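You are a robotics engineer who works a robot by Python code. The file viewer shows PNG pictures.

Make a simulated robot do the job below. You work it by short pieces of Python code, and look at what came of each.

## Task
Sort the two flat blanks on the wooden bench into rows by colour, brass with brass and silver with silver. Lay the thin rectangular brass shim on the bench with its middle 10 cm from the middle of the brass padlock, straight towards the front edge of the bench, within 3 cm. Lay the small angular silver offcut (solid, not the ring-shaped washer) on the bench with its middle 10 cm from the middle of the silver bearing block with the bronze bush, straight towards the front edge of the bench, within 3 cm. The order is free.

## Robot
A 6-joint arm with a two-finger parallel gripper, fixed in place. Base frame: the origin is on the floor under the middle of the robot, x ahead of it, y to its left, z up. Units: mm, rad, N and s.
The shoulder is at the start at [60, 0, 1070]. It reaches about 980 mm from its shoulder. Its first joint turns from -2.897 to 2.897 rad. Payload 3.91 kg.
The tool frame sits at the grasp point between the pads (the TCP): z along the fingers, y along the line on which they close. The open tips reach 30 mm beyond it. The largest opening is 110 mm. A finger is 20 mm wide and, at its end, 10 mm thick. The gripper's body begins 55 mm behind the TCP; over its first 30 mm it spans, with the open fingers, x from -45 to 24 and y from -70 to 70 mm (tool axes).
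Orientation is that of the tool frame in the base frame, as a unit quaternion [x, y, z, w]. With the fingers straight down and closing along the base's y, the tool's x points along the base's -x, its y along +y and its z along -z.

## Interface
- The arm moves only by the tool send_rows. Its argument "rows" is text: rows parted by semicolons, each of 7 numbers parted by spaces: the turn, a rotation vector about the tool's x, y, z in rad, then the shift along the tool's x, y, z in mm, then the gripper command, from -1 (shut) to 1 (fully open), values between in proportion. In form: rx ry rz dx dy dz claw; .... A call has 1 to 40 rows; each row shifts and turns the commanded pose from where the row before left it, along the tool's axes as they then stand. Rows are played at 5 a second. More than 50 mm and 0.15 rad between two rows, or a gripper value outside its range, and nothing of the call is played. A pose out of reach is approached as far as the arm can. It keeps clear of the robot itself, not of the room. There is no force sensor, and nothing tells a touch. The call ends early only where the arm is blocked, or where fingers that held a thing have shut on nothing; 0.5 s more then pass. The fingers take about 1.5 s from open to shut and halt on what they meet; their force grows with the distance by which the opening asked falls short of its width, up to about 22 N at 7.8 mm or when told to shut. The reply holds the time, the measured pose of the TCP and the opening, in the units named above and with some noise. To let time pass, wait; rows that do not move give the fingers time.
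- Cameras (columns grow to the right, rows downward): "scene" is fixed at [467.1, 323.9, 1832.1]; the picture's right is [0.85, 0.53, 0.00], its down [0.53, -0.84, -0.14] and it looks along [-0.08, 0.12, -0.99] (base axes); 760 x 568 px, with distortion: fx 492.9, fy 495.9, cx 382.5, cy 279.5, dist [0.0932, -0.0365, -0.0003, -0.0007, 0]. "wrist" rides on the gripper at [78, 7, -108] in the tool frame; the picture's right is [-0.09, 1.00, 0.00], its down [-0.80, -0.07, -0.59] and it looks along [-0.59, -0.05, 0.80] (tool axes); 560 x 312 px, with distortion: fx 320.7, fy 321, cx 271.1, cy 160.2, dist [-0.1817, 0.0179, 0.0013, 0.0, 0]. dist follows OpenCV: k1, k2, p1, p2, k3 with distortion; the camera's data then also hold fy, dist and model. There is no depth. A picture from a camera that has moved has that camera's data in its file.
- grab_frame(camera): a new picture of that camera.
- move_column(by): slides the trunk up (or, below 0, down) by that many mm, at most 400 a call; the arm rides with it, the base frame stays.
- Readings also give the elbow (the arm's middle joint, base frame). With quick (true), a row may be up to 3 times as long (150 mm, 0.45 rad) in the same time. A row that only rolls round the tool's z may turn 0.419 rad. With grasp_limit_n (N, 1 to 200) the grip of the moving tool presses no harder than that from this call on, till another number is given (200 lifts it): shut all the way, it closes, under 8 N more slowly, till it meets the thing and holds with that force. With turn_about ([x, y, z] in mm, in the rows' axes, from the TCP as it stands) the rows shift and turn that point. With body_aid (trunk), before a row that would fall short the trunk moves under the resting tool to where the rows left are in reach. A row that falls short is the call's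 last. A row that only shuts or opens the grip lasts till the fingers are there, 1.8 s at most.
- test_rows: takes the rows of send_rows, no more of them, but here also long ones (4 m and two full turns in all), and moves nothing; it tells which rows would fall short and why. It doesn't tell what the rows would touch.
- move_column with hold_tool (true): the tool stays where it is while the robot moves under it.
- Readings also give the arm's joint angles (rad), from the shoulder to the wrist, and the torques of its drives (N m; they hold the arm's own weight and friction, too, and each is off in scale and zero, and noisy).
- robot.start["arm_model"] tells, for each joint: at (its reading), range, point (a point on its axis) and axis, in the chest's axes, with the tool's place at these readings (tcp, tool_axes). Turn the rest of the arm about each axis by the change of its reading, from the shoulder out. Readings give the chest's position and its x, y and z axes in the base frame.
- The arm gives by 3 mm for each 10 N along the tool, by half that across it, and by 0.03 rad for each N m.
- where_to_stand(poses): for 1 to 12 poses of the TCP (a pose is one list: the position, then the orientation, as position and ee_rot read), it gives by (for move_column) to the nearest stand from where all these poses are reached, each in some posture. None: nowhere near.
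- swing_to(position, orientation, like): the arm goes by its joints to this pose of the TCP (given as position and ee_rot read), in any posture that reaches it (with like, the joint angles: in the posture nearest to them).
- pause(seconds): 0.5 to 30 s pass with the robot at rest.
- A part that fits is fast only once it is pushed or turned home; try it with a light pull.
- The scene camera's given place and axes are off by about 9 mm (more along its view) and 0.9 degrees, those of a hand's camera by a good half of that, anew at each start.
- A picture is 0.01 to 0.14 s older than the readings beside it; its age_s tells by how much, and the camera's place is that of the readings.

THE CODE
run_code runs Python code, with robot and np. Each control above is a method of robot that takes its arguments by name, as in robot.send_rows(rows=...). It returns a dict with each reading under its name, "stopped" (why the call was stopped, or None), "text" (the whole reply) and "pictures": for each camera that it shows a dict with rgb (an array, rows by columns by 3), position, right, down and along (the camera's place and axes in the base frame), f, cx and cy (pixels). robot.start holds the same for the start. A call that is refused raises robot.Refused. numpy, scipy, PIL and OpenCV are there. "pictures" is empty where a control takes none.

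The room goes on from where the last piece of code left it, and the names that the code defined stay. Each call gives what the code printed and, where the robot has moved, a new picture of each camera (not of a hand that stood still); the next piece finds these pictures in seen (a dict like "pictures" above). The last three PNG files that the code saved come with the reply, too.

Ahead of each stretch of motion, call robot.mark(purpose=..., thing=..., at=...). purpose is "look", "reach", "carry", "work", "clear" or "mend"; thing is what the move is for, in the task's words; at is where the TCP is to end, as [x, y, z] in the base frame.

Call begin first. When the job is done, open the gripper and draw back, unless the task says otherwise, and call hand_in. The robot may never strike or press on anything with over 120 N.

Request:
begin()

```text
The code runs in /workdir/runs/start0.
time_s: 0.0
position: [52.7, 582.0, 1126.5]
ee_rot: [0.001, 1.0, 0.0, 0.0]
width: 110.1
joint angles: [-1.581, 0.478, 0.0, 1.401, 0.0, 1.26, 1.583]
joint torques: [0.45, -21.02, -0.35, -10.25, -0.19, -0.1, -0.2]
elbow: [61.6, 217.3, 1403.4]
trunk travel left (down, up): [-495.0, 115.0]
chest position: [-0.1, -0.2, 1070.4]
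chest axes: [[1.0, -0.0003, 0.0001], [0.0003, 1.0, -0.0001], [-0.0001, 0.0001, 1.0]]
at 0 s; pictures: scene, wrist
```

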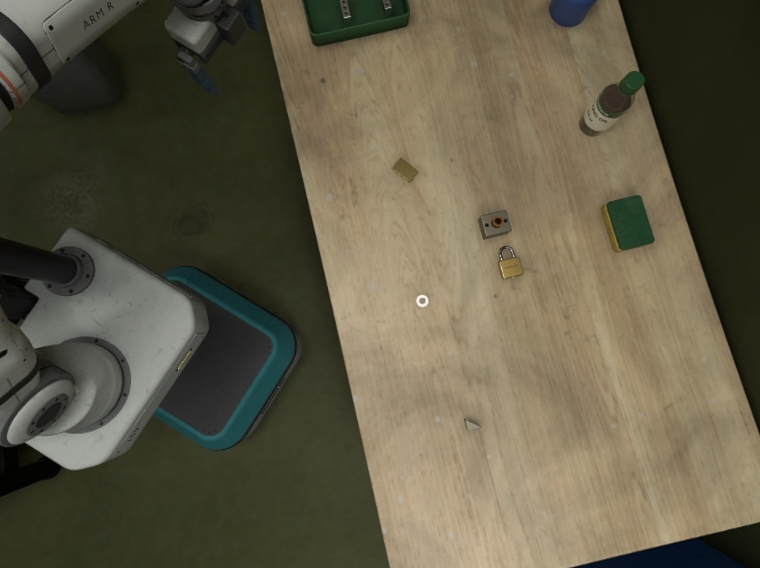

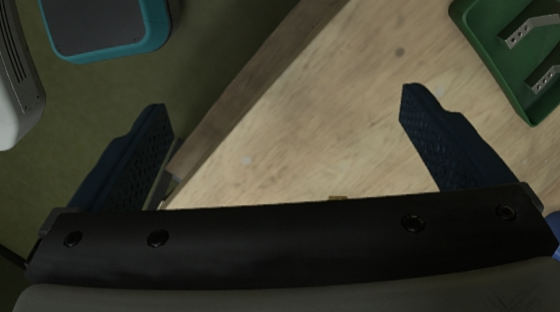

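```python
import numpy as np, cv2, json
from PIL import Image
s=robot.start
for k,v in s.items():
    if k not in('pictures',): print(k, v)
for c,p in s['pictures'].items():
    print(c,{k:(v if k!='rgb' else v.shape) for k,v in p.items()})
im=s['pictures']['scene']['rgb']
Image.fromarray(im).resize((1520,1136),Image.LANCZOS).save('s0.png')
Image.fromarray(im[130:330,360:560]).resize((1000,1000),Image.BICUBIC).save('s1.png')
Image.fromarray(im[400:450,448:498]).resize((800,800),Image.BICUBIC).save('s2.png')
```

```text
stopped None
text time_s: 0.0
position: [52.7, 582.0, 1126.5]
ee_rot: [0.001, 1.0, 0.0, 0.0]
width: 110.1
joint angles: [-1.581, 0.478, 0.0, 1.401, 0.0, 1.26, 1.583]
joint torques: [0.45, -21.02, -0.35, -10.25, -0.19, -0.1, -0.2]
elbow: [61.6, 217.3, 1403.4]
trunk travel left (down, up): [-495.0, 115.0]
chest position: [-0.1, -0.2, 1070.4]
chest axes: [[1.0, -0.0003, 0.0001], [0.0003, 1.0, -0.0001], [-0.0001, 0.0001, 1.0]]
time_s 0.0
position [52.7, 582.0, 1126.5]
ee_rot [0.001, 1.0, 0.0, 0.0]
width 110.1
joint angles [-1.581, 0.478, 0.0, 1.401, 0.0, 1.26, 1.583]
joint torques [0.45, -21.02, -0.35, -10.25, -0.19, -0.1, -0.2]
elbow [61.6, 217.3, 1403.4]
trunk travel left (down, up) [-495.0, 115.0]
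chest position [-0.1, -0.2, 1070.4]
chest axes [[1.0, -0.0003, 0.0001], [0.0003, 1.0, -0.0001], [-0.0001, 0.0001, 1.0]]
arm_model {'at': [-1.58214, 0.47839, 0.0, 1.40237, 0.0, 1.26083, 1.58232], 'range': [[-2.86234, 2.86234], [-1.46608, 2.05949], [0.0, 0.0], [0.03491, 2.56563], [-2.86234, 2.86234], [-2.00713, 2.00713], [-3.00197, 3.00197]], 'point': [[60.0, -0.1, -159.8], [60.1, -0.1, 0.2], [59.4, 55.1, 106.7], [57.6, 217.6, 337.9], [56.2, 341.8, 337.8], [53.5, 581.4, 261.0], [53.5, 581.5, 191.0]], 'axis': [[-0.0001, 0.0001, -1.0], [-0.9999, -0.0113, 0.0001], [0.0, 0.0, 0.0], [-0.9999, -0.0113, 0.0001], [-0.0108, 0.9523, -0.3049], [-0.9999, -0.0113, 0.0], [0.0, 0.0001, -1.0]], 'slides': [False, False, False, False, False, False, False], 'tcp': [53.5, 581.5, 56.0], 'tool_axes': [[-1.0, 0.0002, 0.0], [0.0002, 1.0, 0.0001], [0.0, 0.0001, -1.0]]}
scene {'position': array([ 467.1,  323.9, 1832.1]), 'right': array([0.8452, 0.5345, 0.    ]), 'down': array([ 0.5289, -0.8363, -0.1444]), 'along': array([-0.0772,  0.122 , -0.9895]), 'f': 492.9, 'cx': 382.5, 'cy': 279.5, 'fy': 495.9, 'dist': array([ 0.0932, -0.0365, -0.0003, -0.0007,  0.    ]), 'model': 'radial', 'age_s': 0.098, 'rgb': (568, 760, 3)}
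wrist {'position': array([ -24.1,  587.8, 1234.3]), 'right': array([ 0.0885,  0.9961, -0.0011]), 'down': array([ 0.8017, -0.0706,  0.5936]), 'along': array([ 0.5911, -0.0534, -0.8047]), 'f': 320.7, 'cx': 271.1, 'cy': 160.2, 'fy': 321.0, 'dist': array([-0.1817,  0.0179,  0.0013,  0.    ,  0.    ]), 'model': 'radial', 'age_s': 0.031, 'rgb': (312, 560, 3)}
at 0 s; pictures: s0.png, s1.png, s2.png
```

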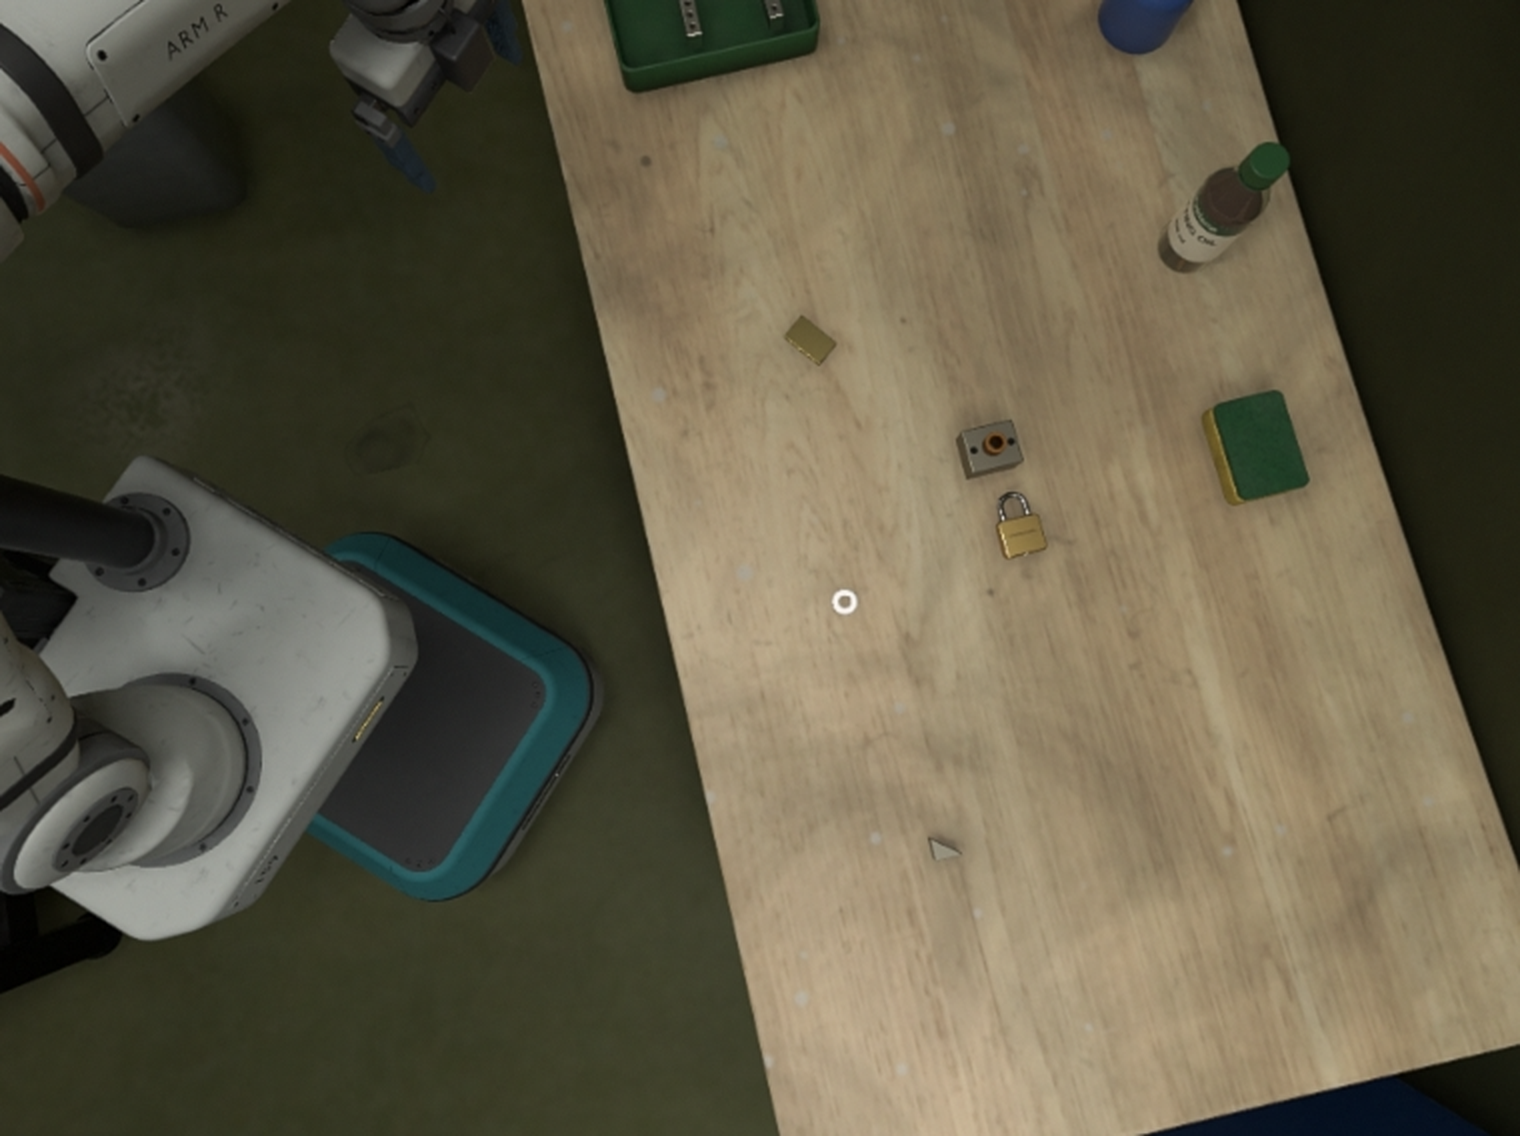

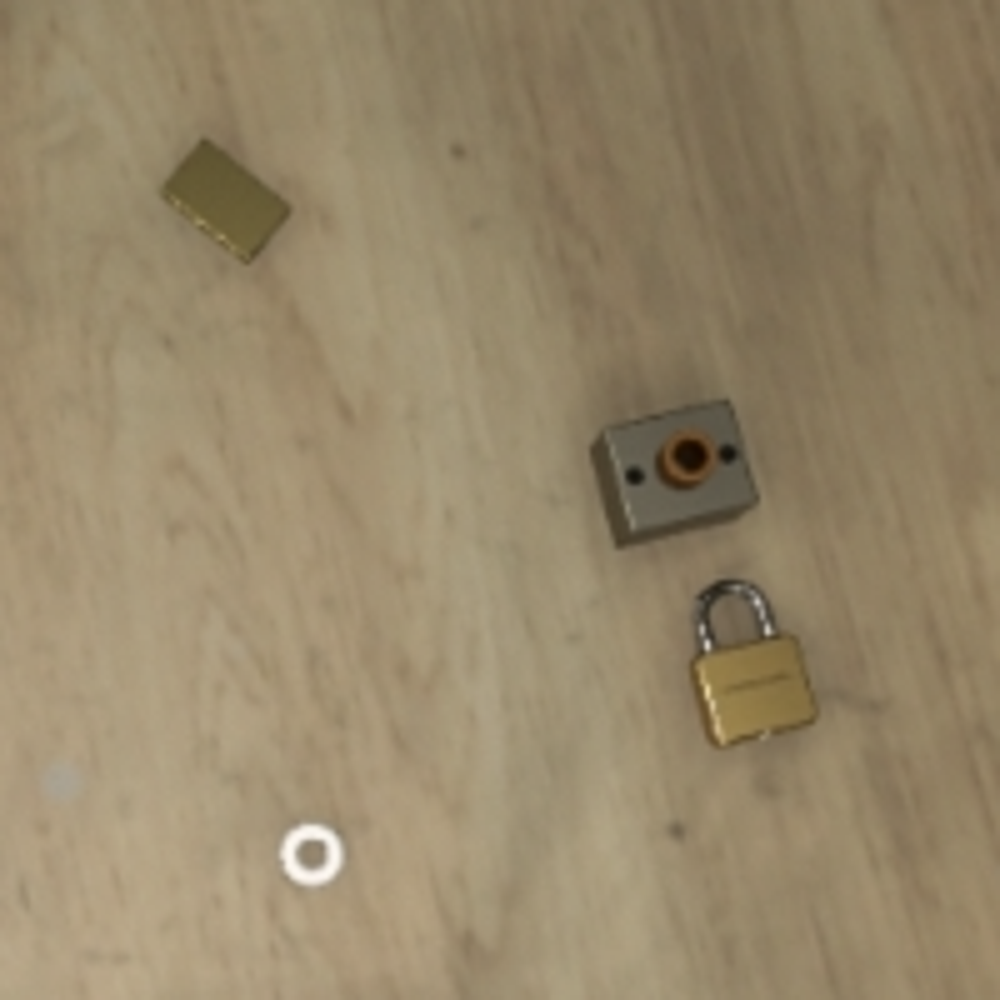

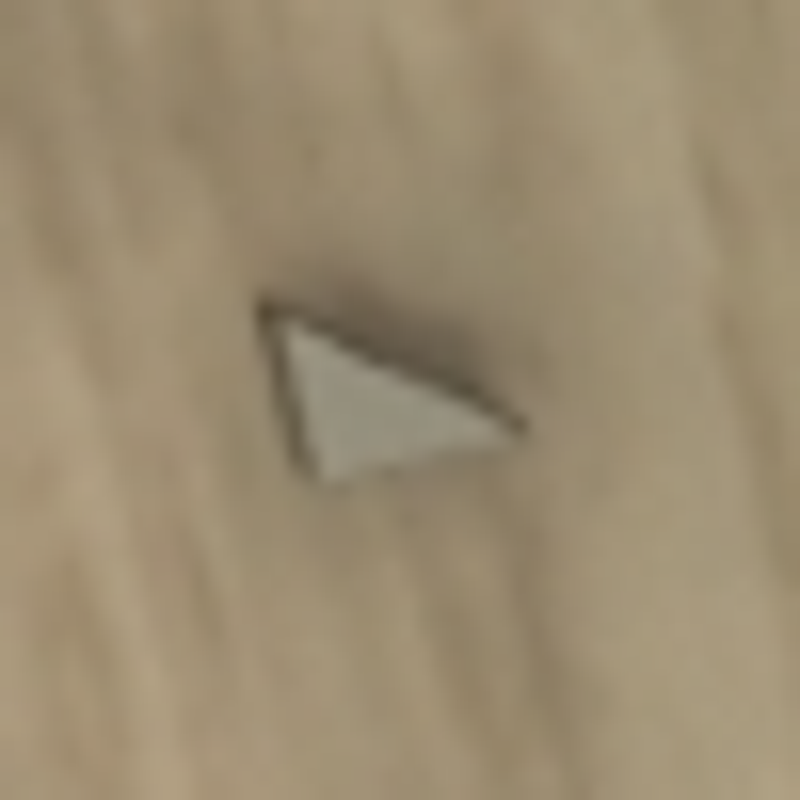

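```python
from scipy.spatial.transform import Rotation as Rot
def avg(cam,n=8):
    ps=[robot.grab_frame(camera=cam)['pictures'][cam] for _ in range(n)]
    p=dict(ps[-1]); p['rgb']=np.mean([q['rgb'].astype(np.float32) for q in ps],0)
    for k in('position','right','down','along'): p[k]=np.mean([q[k] for q in ps],0)
    return p
def K(p): return np.array([[p['f'],0,p['cx']],[0,p['fy'],p['cy']],[0,0,1.]])
def Rm(p):
    R=np.stack([p['right'],p['down'],p['along']],1); u,_,v=np.linalg.svd(R); return u@v
def ray(p,uv):
    uv=np.array(uv,float).reshape(-1,1,2)
    n=cv2.undistortPointsIter(uv,K(p),np.array(p['dist']),None,None,(3,100,1e-9)).reshape(-1,2)
    d=np.c_[n,np.ones(len(n))]@Rm(p).T
    return d/np.linalg.norm(d,axis=1)[:,None]
def onz(p,uv,z):
    d=ray(p,uv); t=(z-p['position'][2])/d[:,2]; return p['position']+d*t[:,None]
def proj(p,X):
    X=np.array(X,float).reshape(-1,3); c=(X-p['position'])@Rm(p)
    x=c[:,0]/c[:,2];y=c[:,1]/c[:,2];k1,k2,p1,p2,k3=p['dist'];r2=x*x+y*y
    f=1+k1*r2+k2*r2*r2+k3*r2**3
    xd=x*f+2*p1*x*y+p2*(r2+2*x*x); yd=y*f+p1*(r2+2*y*y)+2*p2*x*y
    return np.c_[xd*p['f']+p['cx'],yd*p['fy']+p['cy']]
def tri(obs):
    A=np.zeros((3,3));b=np.zeros(3)
    for p,uv in obs:
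        d=ray(p,uv)[0];M=np.eye(3)-np.outer(d,d);A+=M;b+=M@p['position']
    X=np.linalg.solve(A,b)
    return X,[np.round(proj(p,X)[0]-uv,1) for p,uv in obs]
def save(im,name,box=None,sc=2):
    im=np.clip(im,0,255).astype(np.uint8)
    if box: im=im[box[1]:box[3],box[0]:box[2]]
    Image.fromarray(im).resize((int(im.shape[1]*sc),int(im.shape[0]*sc)),Image.BICUBIC).save(name)
np.set_printoptions(precision=3,suppress=True)
S0=avg('scene',12);W0=avg('wrist',12)
save(W0['rgb'],'w0.png',sc=2.5)
save(S0['rgb'],'s0.png',(250,0,500,280),4)
print(tri([(S0,(322.7,80.2)),(W0,(399.5,52))]))
print(tri([(S0,(329.3,197.3)),(W0,(247,161))]))
```

```text
(array([ 84.254, 710.569, 911.346]), [array([ 0.5, -1. ]), array([-2. , -0.3])])
(array([221.274, 527.184, 894.326]), [array([ 2.7, -2.1]), array([-5. , -1.4])])
at 0 s; pictures: w0.png, s0.png
```

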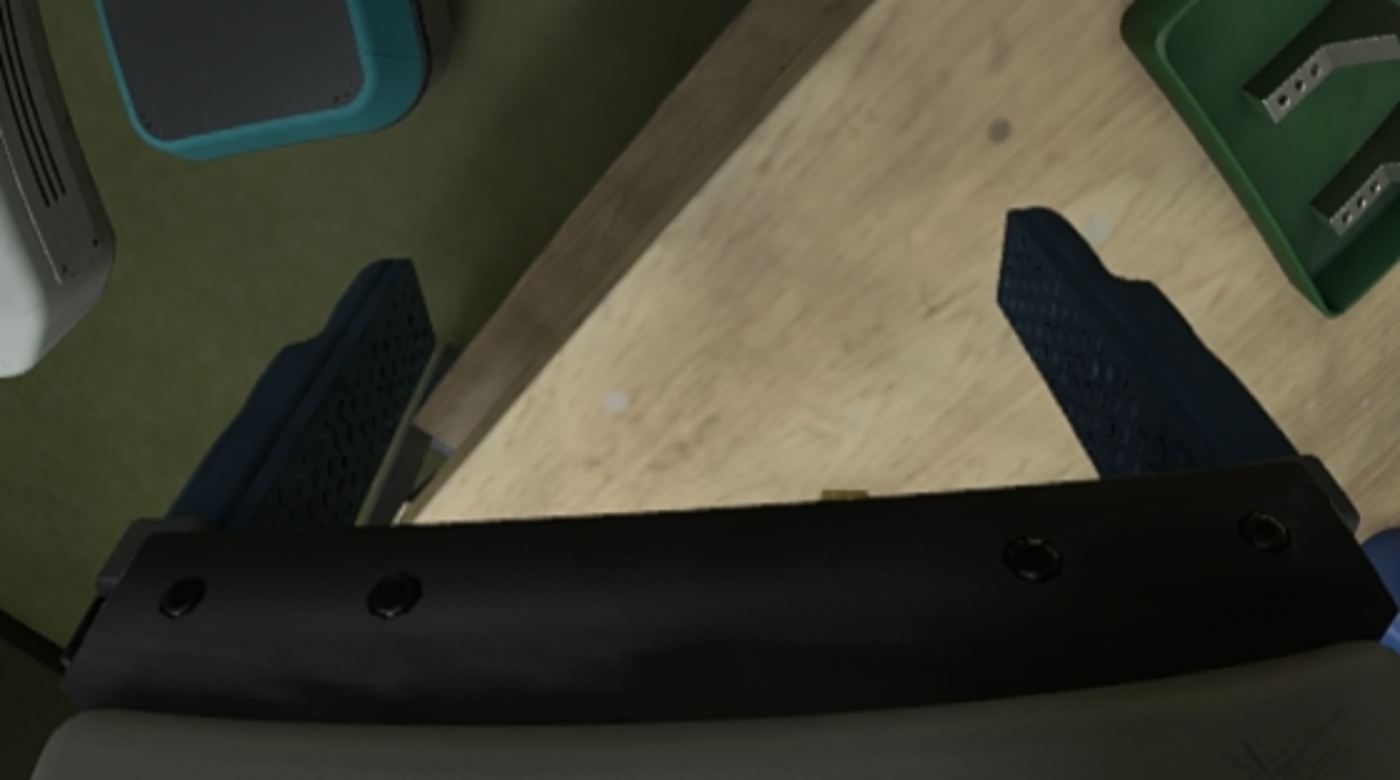

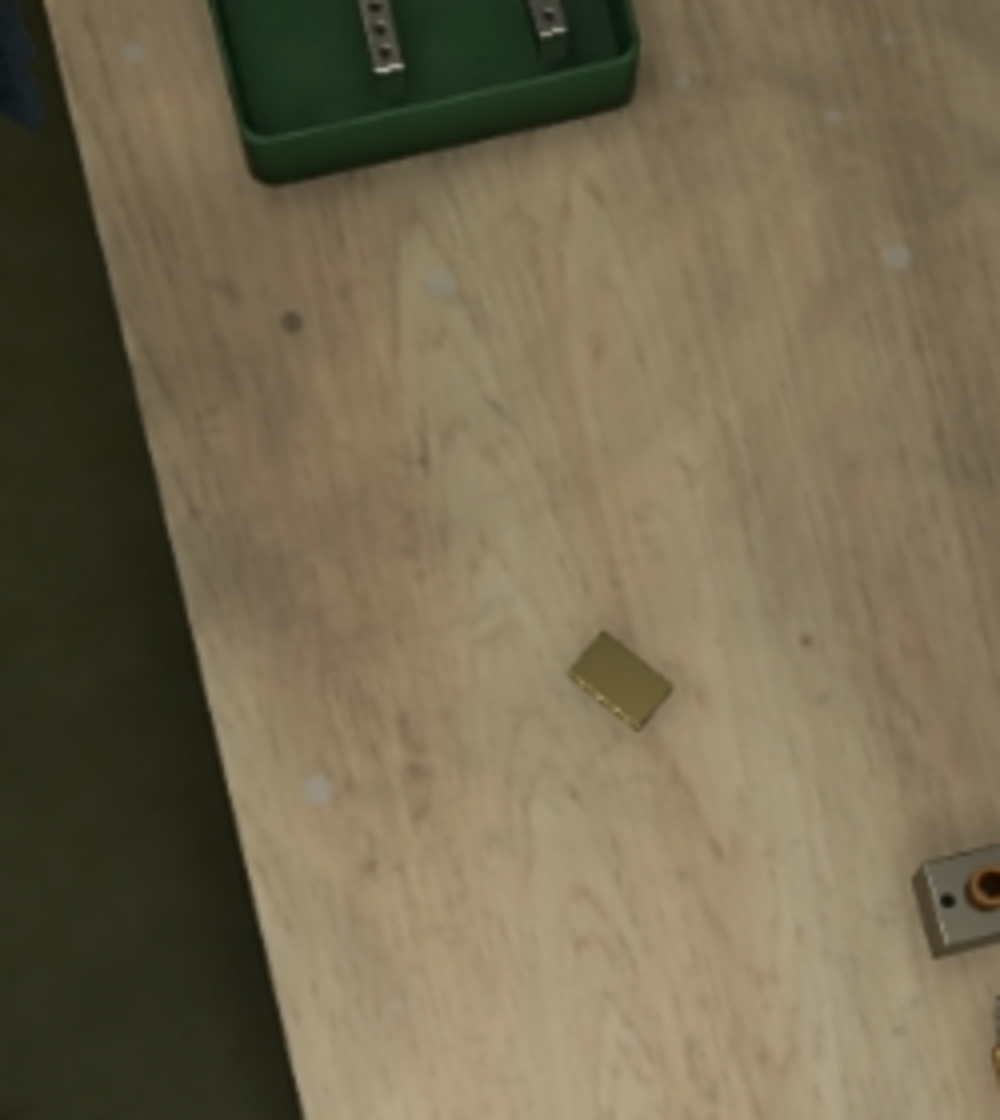

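```python
Z=900
def c1(x,y): return (360+(x+.5)/5-.5,130+(y+.5)/5-.5)
def c2(x,y): return (448+(x+.5)/16-.5,400+(y+.5)/16-.5)
shim_px=[c1(204,138),c1(292,208),c1(248,263),c1(160,192)]
tri_px=[c2(275,312),c2(528,432),c2(318,488)]
sh=onz(S0,shim_px,Z+3);print('shim',sh,sh.mean(0),np.linalg.norm(sh-np.roll(sh,1,0),axis=1))
tr=onz(S0,tri_px,Z+3);print('tri',tr,tr.mean(0),np.linalg.norm(tr-np.roll(tr,1,0),axis=1))
print('block',onz(S0,[c1(682,465)],Z+22))
print('padlock',onz(S0,[c1(757,690),c1(748,662)],Z+12))
print('washer',onz(S0,[c1(312,855)],Z+2))
edge_px=[(261.5,0),(298.5,160),(325.5,280),(390,567)]
e=onz(S0,edge_px,Z);print(e); d=e[-1]-e[0];d/=np.linalg.norm(d);print(d,np.degrees(np.arctan2(d[1],d[0])))
print(onz(S0,[(619,0),(759,437),(759,521.5),(571,567)],Z))
print('bottle',onz(S0,[(591,125)],Z),'sponge',onz(S0,[(627,222)],Z+30),'tray',onz(S0,[(317,45),(408,26)],Z))
def ortho(p,x0,x1,y0,y1,z,res=1.0):
    xs=np.arange(x0,x1,res);ys=np.arange(y1,y0,-res)
    X,Y=np.meshgrid(xs,ys);P=np.c_[X.ravel(),Y.ravel(),np.full(X.size,z)]
    uv=proj(p,P)
    c=(P-p['position'])@Rm(p); bad=(c[:,2]<1)|(np.hypot(c[:,0],c[:,1])/c[:,2]>1.4); uv[bad]=-10
    uv=uv.reshape(X.shape+(2,)).astype(np.float32)
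    return cv2.remap(p['rgb'].astype(np.float32),uv[...,0],uv[...,1],cv2.INTER_CUBIC)
save(ortho(S0,-100,1100,-200,1100,Z),'o.png',sc=0.9)
```

```text
shim [[295.397 661.237 903.   ]
 [339.562 655.641 903.   ]
 [336.688 627.712 903.   ]
 [292.402 633.541 903.   ]] [316.012 644.533 903.   ] [27.858 44.518 28.077 44.668]
tri [[656.654 303.315 903.   ]
 [687.15  307.576 903.   ]
 [670.335 289.609 903.   ]] [671.38  300.167 903.   ] [19.365 30.792 24.608]
block [[519.506 641.744 922.   ]]
padlock [[587.755 585.655 912.   ]
 [579.552 593.062 912.   ]]
washer [[479.237 444.657 902.   ]]
[[-114.538  787.207  900.   ]
 [ 128.978  549.935  900.   ]
 [ 302.986  379.901  900.   ]
 [ 671.179   25.677  900.   ]]
[ 0.718 -0.696  0.   ] -44.104406780471706
[[ 494.42  1166.352  900.   ]
 [1101.355  557.368  900.   ]
 [1160.014  431.731  900.   ]
 [ 930.654  193.99   900.   ]]
bottle [[577.159 913.786 900.   ]] sponge [[720.882 766.021 930.   ]] tray [[ 30.352 768.54  900.   ]
 [163.385 900.732 900.   ]]
at 0 s; pictures: o.png
```

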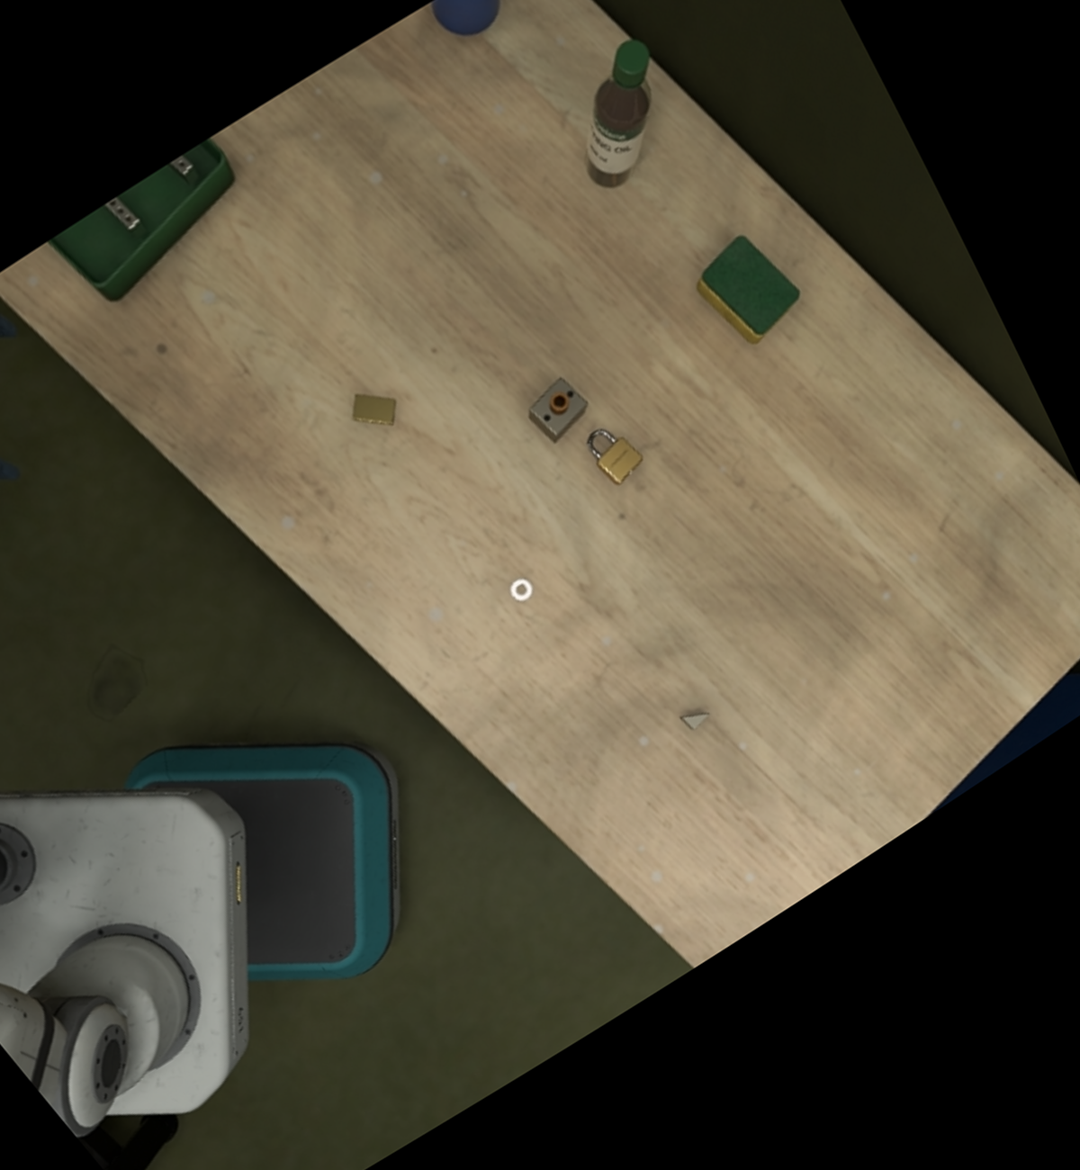

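```python
from scipy.spatial.transform import Slerp
Rdown=Rot.from_quat([0,1,0,0])
def Ryaw(deg): return Rot.from_euler('z',deg,degrees=True)*Rdown
def reading(n=8):
    rs=[robot.grab_frame(camera='wrist') for _ in range(n)]
    return rs
r=robot.grab_frame(camera='wrist');print(r.keys())
cmd={'p':np.array([53.2,581.7,1126.4]),'R':Rot.from_quat([0.0005,1,0,0]),'w':110.}
def bez(ctrl,n=400):
    t=np.linspace(0,1,n)[:,None,None];P=np.repeat(np.array(ctrl,float)[None],n,0)
    while P.shape[1]>1: P=P[:,:-1]*(1-t)+P[:,1:]*t
    return P[:,0]
def plan(ctrl,R=None,w=None,n=None,vmax=38,rspan=(0,1),wspan=(0,1)):
    P=bez([cmd['p']]+list(ctrl));L=np.r_[0,np.cumsum(np.linalg.norm(np.diff(P,axis=0),axis=1))]
    R=cmd['R'] if R is None else R; w=cmd['w'] if w is None else w
    if n is None: n=max(3,int(np.ceil(1.5*L[-1]/vmax)))
    sl=Slerp([0,1],Rot.concatenate([cmd['R'],R]))
    p0,R0=cmd['p'].copy(),cmd['R'];rows=[]
    for i in range(1,n+1):
        t=i/n;s=t*t*(3-2*t)
        p=np.array([np.interp(s*L[-1],L,P[:,k]) for k in range(3)])
        Ri=sl(np.clip((s-rspan[0])/(rspan[1]-rspan[0]),0,1))
        wi=cmd['w']+(w-cmd['w'])*np.clip((t-wspan[0])/(wspan[1]-wspan[0]),0,1)
        rv=(R0.inv()*Ri).as_rotvec();d=R0.inv().apply(p-p0)
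        rows.append(' '.join(['%.5f'%v for v in rv]+['%.3f'%v for v in d]+['%.4f'%(wi/55-1)]))
        p0,R0=p,Ri
    return '; '.join(rows),{'p':p0,'R':R0,'w':w}
def show(r):
    R=Rot.from_quat(r['ee_rot'])
    print('stopped',r['stopped'],'t',r['time_s'],'pos',r['position'],'cmd',cmd['p'],'w',r['width'],'rot err',(R*cmd['R'].inv()).as_rotvec(),'\n q',r['joint angles'],'tau',r['joint torques'],'chest',r['chest position'])
def go(pl,**kw):
    r=robot.send_rows(rows=pl[0],**kw);cmd.update(pl[1]);show(r);return r
print(robot.where_to_stand(poses=[[316,645,930]+list(Ryaw(-7).as_quat()),[513,518,930]+list(Ryaw(-7).as_quat()),[671,300,930]+list(Ryaw(8).as_quat()),[449,570,930]+list(Ryaw(8).as_quat())])['text'])
pl=plan([[230,625,1110],[312,644,1025]],Ryaw(-7.3),54,wspan=(0,0.8))
print(robot.test_rows(rows=pl[0])['text'])
```

```text
dict_keys(['stopped', 'text', 'taken', 'pictures'])
by: 0.0
every row is in reach
at 0 s; pictures: scene, wrist
```

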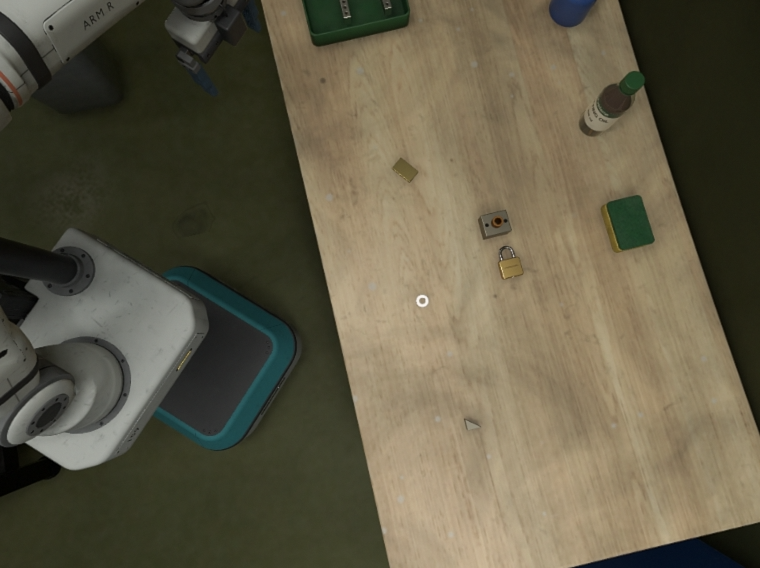

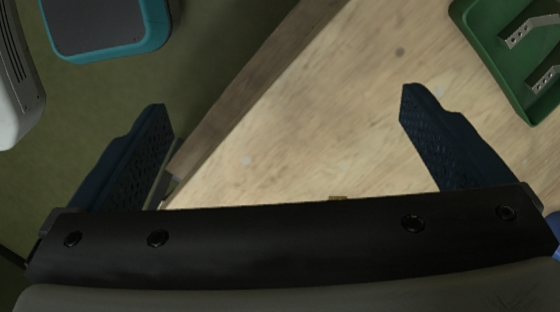

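```python
robot.mark(purpose='reach',thing='thin rectangular brass shim',at=[312,644,1025])
r1=go(pl)
W1=avg('wrist',12);S1=avg('scene',8)
save(W1['rgb'],'w1.png',sc=2.5)
```

```text
stopped None t 2.8 pos [312.7, 642.7, 1025.8] cmd [ 312.  644. 1025.] w 54.2 rot err [-0.004  0.002 -0.001] 
 q [-1.196, 0.857, 0.0, 1.014, 0.0, 1.272, 1.321] tau [0.51, -27.29, -0.23, -10.22, -0.24, -0.18, -0.21] chest [-0.0, -0.2, 1070.4]
at 3 s; pictures: scene, wrist, w1.png
```

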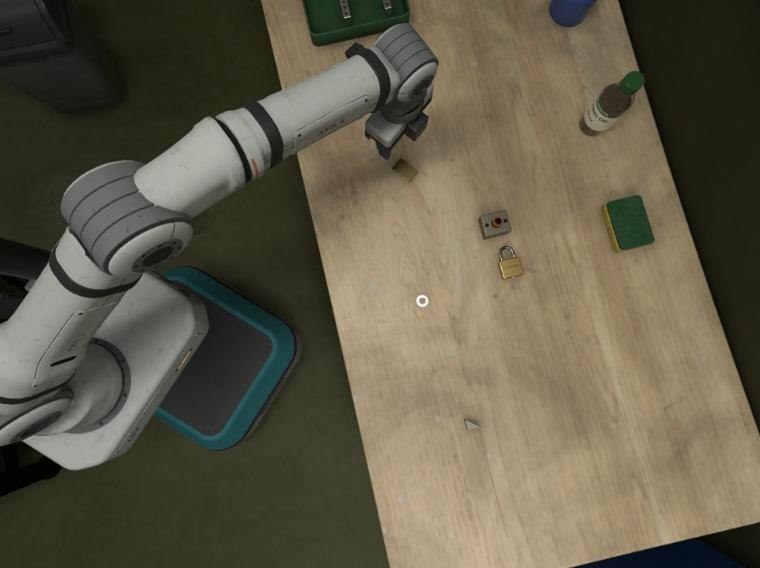

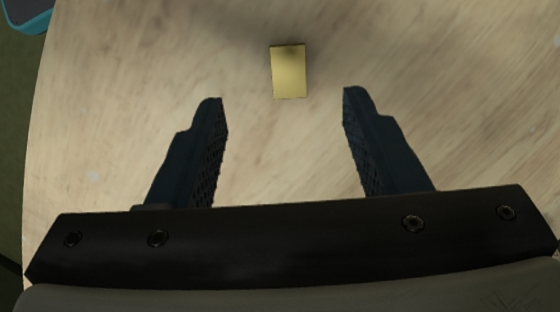

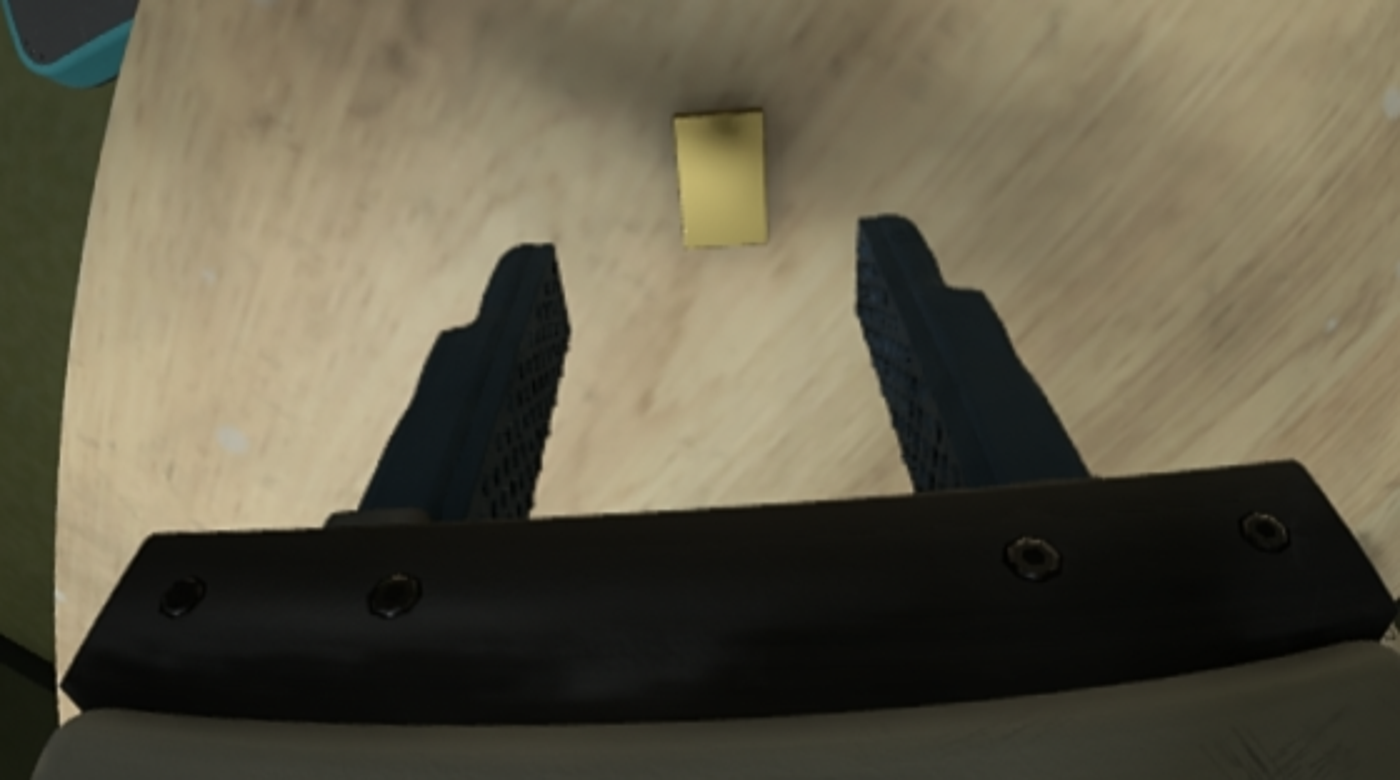

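```python
from scipy.optimize import least_squares
from scipy import ndimage as ndi
# wrist mount from reply
def toolpose(r): return np.array(r['position']),Rot.from_quat(r['ee_rot']).as_matrix()
for r in (robot.start,r1):
    if 'wrist' in r['pictures']:
        p=r['pictures']['wrist'];tp,tR=toolpose(r)
        print(tR.T@(p['position']-tp),'\n',tR.T@Rm(p))
print(tri([(W1,(92.5,175.8)),(W0,(246,160.6))]))
a=np.concatenate([ortho(p,50,550,400,900,900) for p in (S0,W0,W1)],1);save(a,'o.png',sc=1)
def crop(p,box,sc,g=1):
    im=255*(np.clip(p['rgb'],0,255)/255)**g
    im=im[box[1]:box[3],box[0]:box[2]];return cv2.resize(im,None,fx=sc,fy=sc,interpolation=cv2.INTER_CUBIC)
save(np.concatenate([np.concatenate([crop(W0,(130,90,190,150),10,.5),crop(W0,(385,75,445,135),10,.5)],1),np.concatenate([crop(W1,(185,85,245,145),10,.5),crop(W1,(325,75,385,135),10,.5)],1)],0),'f.png',sc=1)
save(crop(W1,(255,35,325,105),14),'sh.png',sc=1)
```

```text
[  76.811    5.646 -107.8  ] 
 [[-0.087 -0.802 -0.591]
 [ 0.996 -0.069 -0.052]
 [ 0.001 -0.594  0.805]]
(array([276.921, 526.235, 939.786]), [array([  -3.7, -105.7]), array([-1.1, 53.7])])
at 3 s; pictures: o.png, f.png, sh.png
```

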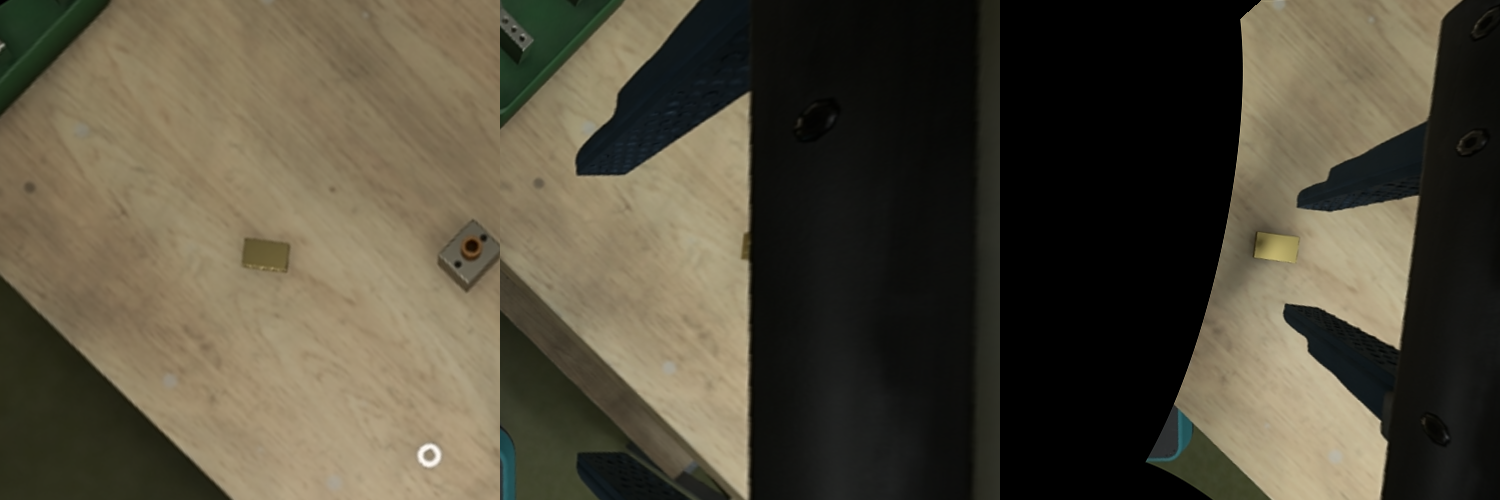

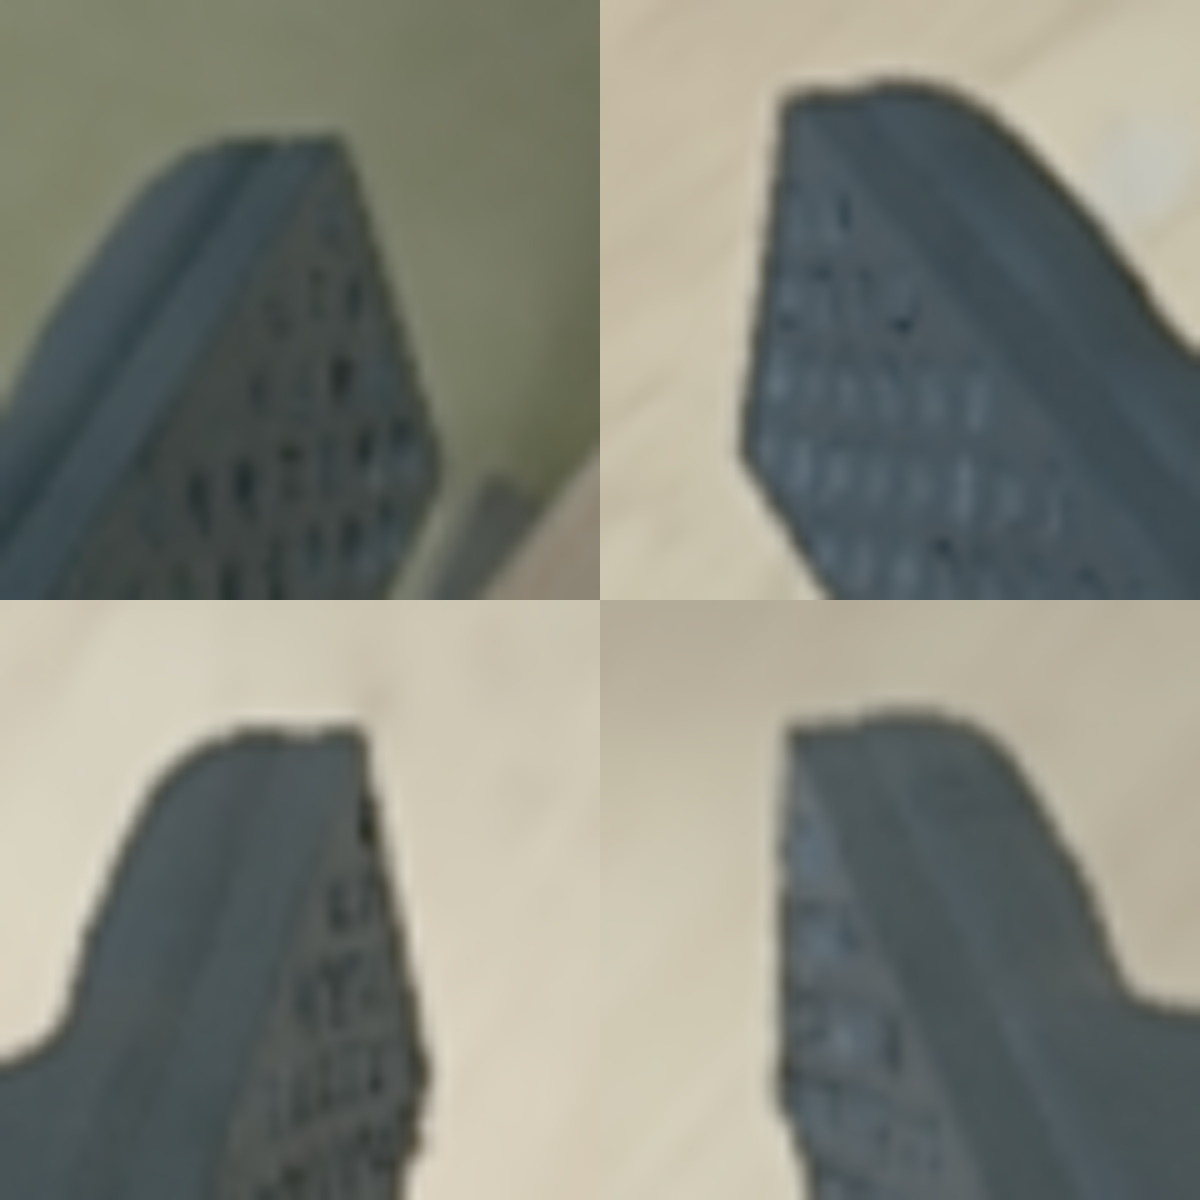

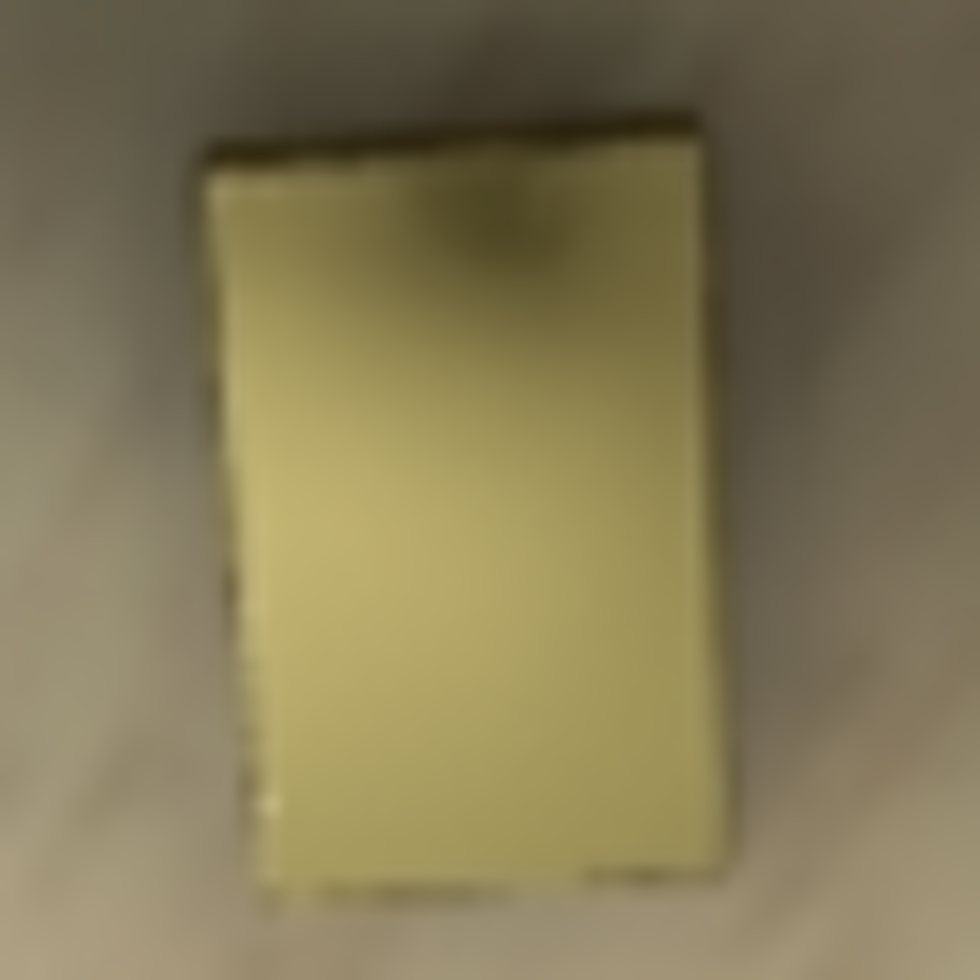

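```python
print(W0['position'],W1['position'])
print([robot.grab_frame(camera='wrist')['pictures']['wrist']['position'] for _ in range(4)])
Mp=np.array([77.7,6.7,-108.]);
MR=Rot.from_matrix([Rot.from_quat([0.0003,1,0,0]).as_matrix().T@Rm(W0),toolpose(r1)[1].T@Rm(W1)]).mean().as_matrix();print(MR)
def corr(p,d):
    q=dict(p);R=Rm(p);q['position']=p['position']+R@d[3:6];R=R@Rot.from_rotvec(d[:3]).as_matrix()
    q['right'],q['down'],q['along']=R.T;return q
def woodmask(p):
    im=cv2.GaussianBlur(p['rgb'].astype(np.float32),(0,0),0.7);r,g,b=im[...,0],im[...,1],im[...,2]
    m=(r>85)&(r>g*1.0)&(r<g*1.3)&(b>0.64*r)&(r<240)
    m=ndi.binary_closing(np.pad(m,3,mode='edge'),iterations=1)[3:-3,3:-3]
    m=ndi.binary_erosion(m,iterations=3)
    if 'excl' in p:
        m=m.astype(np.uint8)
        for poly in p['excl']: cv2.fillPoly(m,[np.array(poly,np.int32)],0)
    return m.astype(np.float32)
def hp(p,box,z,res,s1,s2):
    o=ortho(p,*box,z,res).mean(2);q=dict(p);q['rgb']=woodmask(p);m=(ortho(q,*box,z,res)>0.9).astype(np.float32)
    o=np.log(np.maximum(o,1))
    f=lambda s:cv2.GaussianBlur(o*m,(0,0),s/res)/np.maximum(cv2.GaussianBlur(m,(0,0),s/res),1e-3)
    return ((f(s1)-f(s2))*m).astype(np.float32),m
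def match(pa,pb,box,z,res=1.,h=18,sr=20,s1=1.2,s2=5,thr=0.7):
    A,ma=hp(pa,box,z,res,s1,s2);B,mb=hp(pb,box,z,res,s1,s2);out=[]
    for y in range(h+sr,A.shape[0]-h-sr,h):
        for x in range(h+sr,A.shape[1]-h-sr,h):
            if mb[y-h:y+h+1,x-h:x+h+1].mean()<0.98 or ma[y-h:y+h+1,x-h:x+h+1].mean()<0.95: continue
            c=cv2.matchTemplate(A[y-h-sr:y+h+sr+1,x-h-sr:x+h+sr+1],B[y-h:y+h+1,x-h:x+h+1],cv2.TM_CCOEFF_NORMED)
            j,i=np.unravel_index(c.argmax(),c.shape)
            if c[j,i]<thr or min(i,j)==0 or max(i,j)==2*sr: continue
            g=np.array([c[j,i+1]-c[j,i-1],c[j+1,i]-c[j-1,i]])/2
            hxy=(c[j+1,i+1]+c[j-1,i-1]-c[j+1,i-1]-c[j-1,i+1])/4
            H=np.array([[c[j,i+1]+c[j,i-1]-2*c[j,i],hxy],[hxy,c[j+1,i]+c[j-1,i]-2*c[j,i]]])
            d=-np.linalg.solve(H,g)
            if np.abs(d).max()>1.2: continue
            Xb=[box[0]+x*res,box[3]-y*res,z];Xa=[box[0]+(x+i-sr+d[0])*res,box[3]-(y+j-sr+d[1])*res,z]
            out.append(np.r_[proj(pa,Xa)[0],proj(pb,Xb)[0],c[j,i],np.array(Xa[:2])-Xb[:2]])
    return np.array(out)
W0['excl']=[[(0,0),(356,0),(165,215),(0,215)]]
views={'S0':S0,'W0':W0,'W1':W1}
MT={}
MT['S0','W0']=match(S0,W0,(-50,400,400,950),900);MT['S0','W1']=match(S0,W1,(150,550,330,950),900)
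for k,m in MT.items(): print(k,len(m),np.median(m[:,4:],0),m[:,5:].std(0))
def fp(x0,y0,x,y): return (x0+(x%600+.5)/10-.5,y0+(y%600+.5)/10-.5)
# (sx, sy, width, px)
FT=[(1,-1,110,fp(130,90,343,133)),(-1,-1,110,fp(130,90,446,480)),(1,1,110,fp(385,75,781,92)),(-1,1,110,fp(385,75,738,455)),
    (1,-1,54.1,fp(185,85,364,724)),(-1,-1,54.1,fp(185,85,433,1085)),(1,1,54.1,fp(325,75,785,722)),(-1,1,54.1,fp(325,75,775,1090))]
def cams(x):
    out={};i=0
    for k,p in views.items():
        if k[0]=='S': out[k]=corr(p,x[6:12])
        else: out[k]=corr(p,x[:6]+x[16+6*i:22+6*i]);i+=1
    return out
def toolcam(x):
    q=dict(W0);q['position']=Mp;q['right'],q['down'],q['along']=MR.T;return corr(q,x[:6])
def resid(x,parts=False):
    C=cams(x);z=x[12];rs=[]
    for (a,b),m in MT.items():
        if len(m)==0: continue
        e=(onz(C[a],m[:,:2],z)-onz(C[b],m[:,2:4],z))[:,:2].ravel()/(0.7 if a[0]=='S' else 0.35)
        rs.append(np.sign(e)*np.sqrt(2*np.log1p(e*e/2)))
    tc=toolcam(x)
    f=np.concatenate([(proj(tc,[sx*x[13],sy*(w/2+x[15]),x[14]])[0]-px)/0.5 for sx,sy,w,px in FT])
    pr=np.r_[x[:3]/0.007,x[3:6]/4,x[6:9]/0.012,x[9:12]/9,(x[13]-9.5)/1,(x[14]-29.7)/0.5,x[15]/0.3,(x[16:].reshape(-1,6)/np.array([.001]*3+[.3]*3)).ravel()]
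    if parts: return rs,f,pr
    return np.concatenate(rs+[f,pr])
def solve():
    global X,C,ZT
    nw=sum(k[0]=='W' for k in views);x0=np.zeros(16+6*nw);x0[12:15]=900,9.5,29.7
    if 'X' in globals(): x0[:len(X)]=X
    s=least_squares(resid,x0,x_scale='jac');X=s.x;sd=np.sqrt(np.diag(np.linalg.inv(s.jac.T@s.jac)));C=cams(X);ZT=X[12]
    print('wrist',X[:6],sd[:6],'\nscene',X[6:12],sd[6:12],'\nz etc',X[12:16],sd[12:16]);rs,f,pr=resid(X,True);print([round(float(np.sqrt((r**2).mean())),2) for r in rs],'fing',f.round(1),'\n',X[16:].reshape(-1,6))
solve()
```

```text
[ -24.1  587.8 1234.3] [ 236.7  660.  1132.5]
[array([ 236.7,  660. , 1132.5]), array([ 236.7,  660. , 1132.5]), array([ 236.7,  660. , 1132.5]), array([ 236.7,  660. , 1132.5])]
[[-0.087 -0.801 -0.592]
 [ 0.996 -0.07  -0.052]
 [ 0.    -0.594  0.804]]
('S0', 'W0') 96 [ 0.95  -1.818 -7.831] [3.166 3.499]
('S0', 'W1') 98 [ 0.933 -6.992 -0.121] [3.036 7.459]
wrist [ 0.001 -0.014  0.    -3.383  4.36   8.026] [0.002 0.002 0.001 0.271 0.429 0.8  ] 
scene [-0.013  0.014  0.014  1.404  3.316 10.061] [0.003 0.003 0.002 3.276 2.526 2.13 ] 
z etc [877.181   9.64   29.608   0.623] [1.111 0.104 0.496 0.196]
[0.31, 0.39] fing [-0.5 -0.  -0.3 -0.7  0.6 -0.1 -0.2  0.6  0.5 -0.2  0.8 -1.  -0.6  0.6
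 -0.5  0.9] 
 [[ 0.     0.    -0.001  0.08  -0.057 -0.011]
 [-0.    -0.001 -0.    -0.072  0.07   0.006]]
at 3 s; pictures: none, as the robot has not moved
```

```python
def cp(box,sc,pts): return [(box[0]+(x+.5)/sc-.5,box[1]+(y+.5)/sc-.5) for x,y in pts]
shw1=cp((255,35),14,[(203,172),(704,136),(730,875),(258,897)])
def rect(P):
    d=(P[2]+P[3]-P[0]-P[1]);e=P[1]+P[2]-P[0]-P[3]
    print(P.mean(0),np.linalg.norm(P-np.roll(P,1,0),axis=1),np.degrees(np.arctan2(d[1],d[0])),np.degrees(np.arctan2(e[1],e[0]))-90)
rect(onz(C['W1'],shw1,ZT+4))
rect(onz(C['S0'],[shim_px[i] for i in (3,0,1,2)],ZT+2))
print(onz(C['W1'],cp((255,35),14,[(203,145),(704,112)]),ZT),onz(C['W1'],shw1[:2],ZT+4))
```

```text
[338.384 643.884 881.181] [44.656 27.766 45.282 28.476] -8.284298900058987 -8.566188819200235
[337.943 644.548 879.181] [44.963 28.1   44.809 28.344] -7.933473519532145 -6.95343197121386
[[313.831 633.378 877.181]
 [317.883 661.213 877.181]] [[314.221 633.373 881.181]
 [318.049 660.874 881.181]]
at 3 s; pictures: none, as the robot has not moved
```

```python
robot.mark(purpose='reach',thing='thin rectangular brass shim',at=[338,644.5,942])
r2=go(plan([[336,644.5,990],[338,644.5,942]],Ryaw(-8.3),46,n=6))
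W2=avg('wrist',12);views['W2']=W2
save(W2['rgb'],'w2.png',sc=2.5)
```

```text
stopped None t 4.5 pos [339.2, 645.6, 943.5] cmd [338.  644.5 942. ] w 47.1 rot err [-0.006  0.004  0.001] 
 q [-1.162, 0.969, 0.0, 1.028, 0.0, 1.15, 1.306] tau [0.23, -28.4, -0.12, -9.71, -0.2, -0.17, -0.19] chest [-0.0, -0.3, 1070.4]
at 4 s; pictures: scene, wrist, w2.png
```

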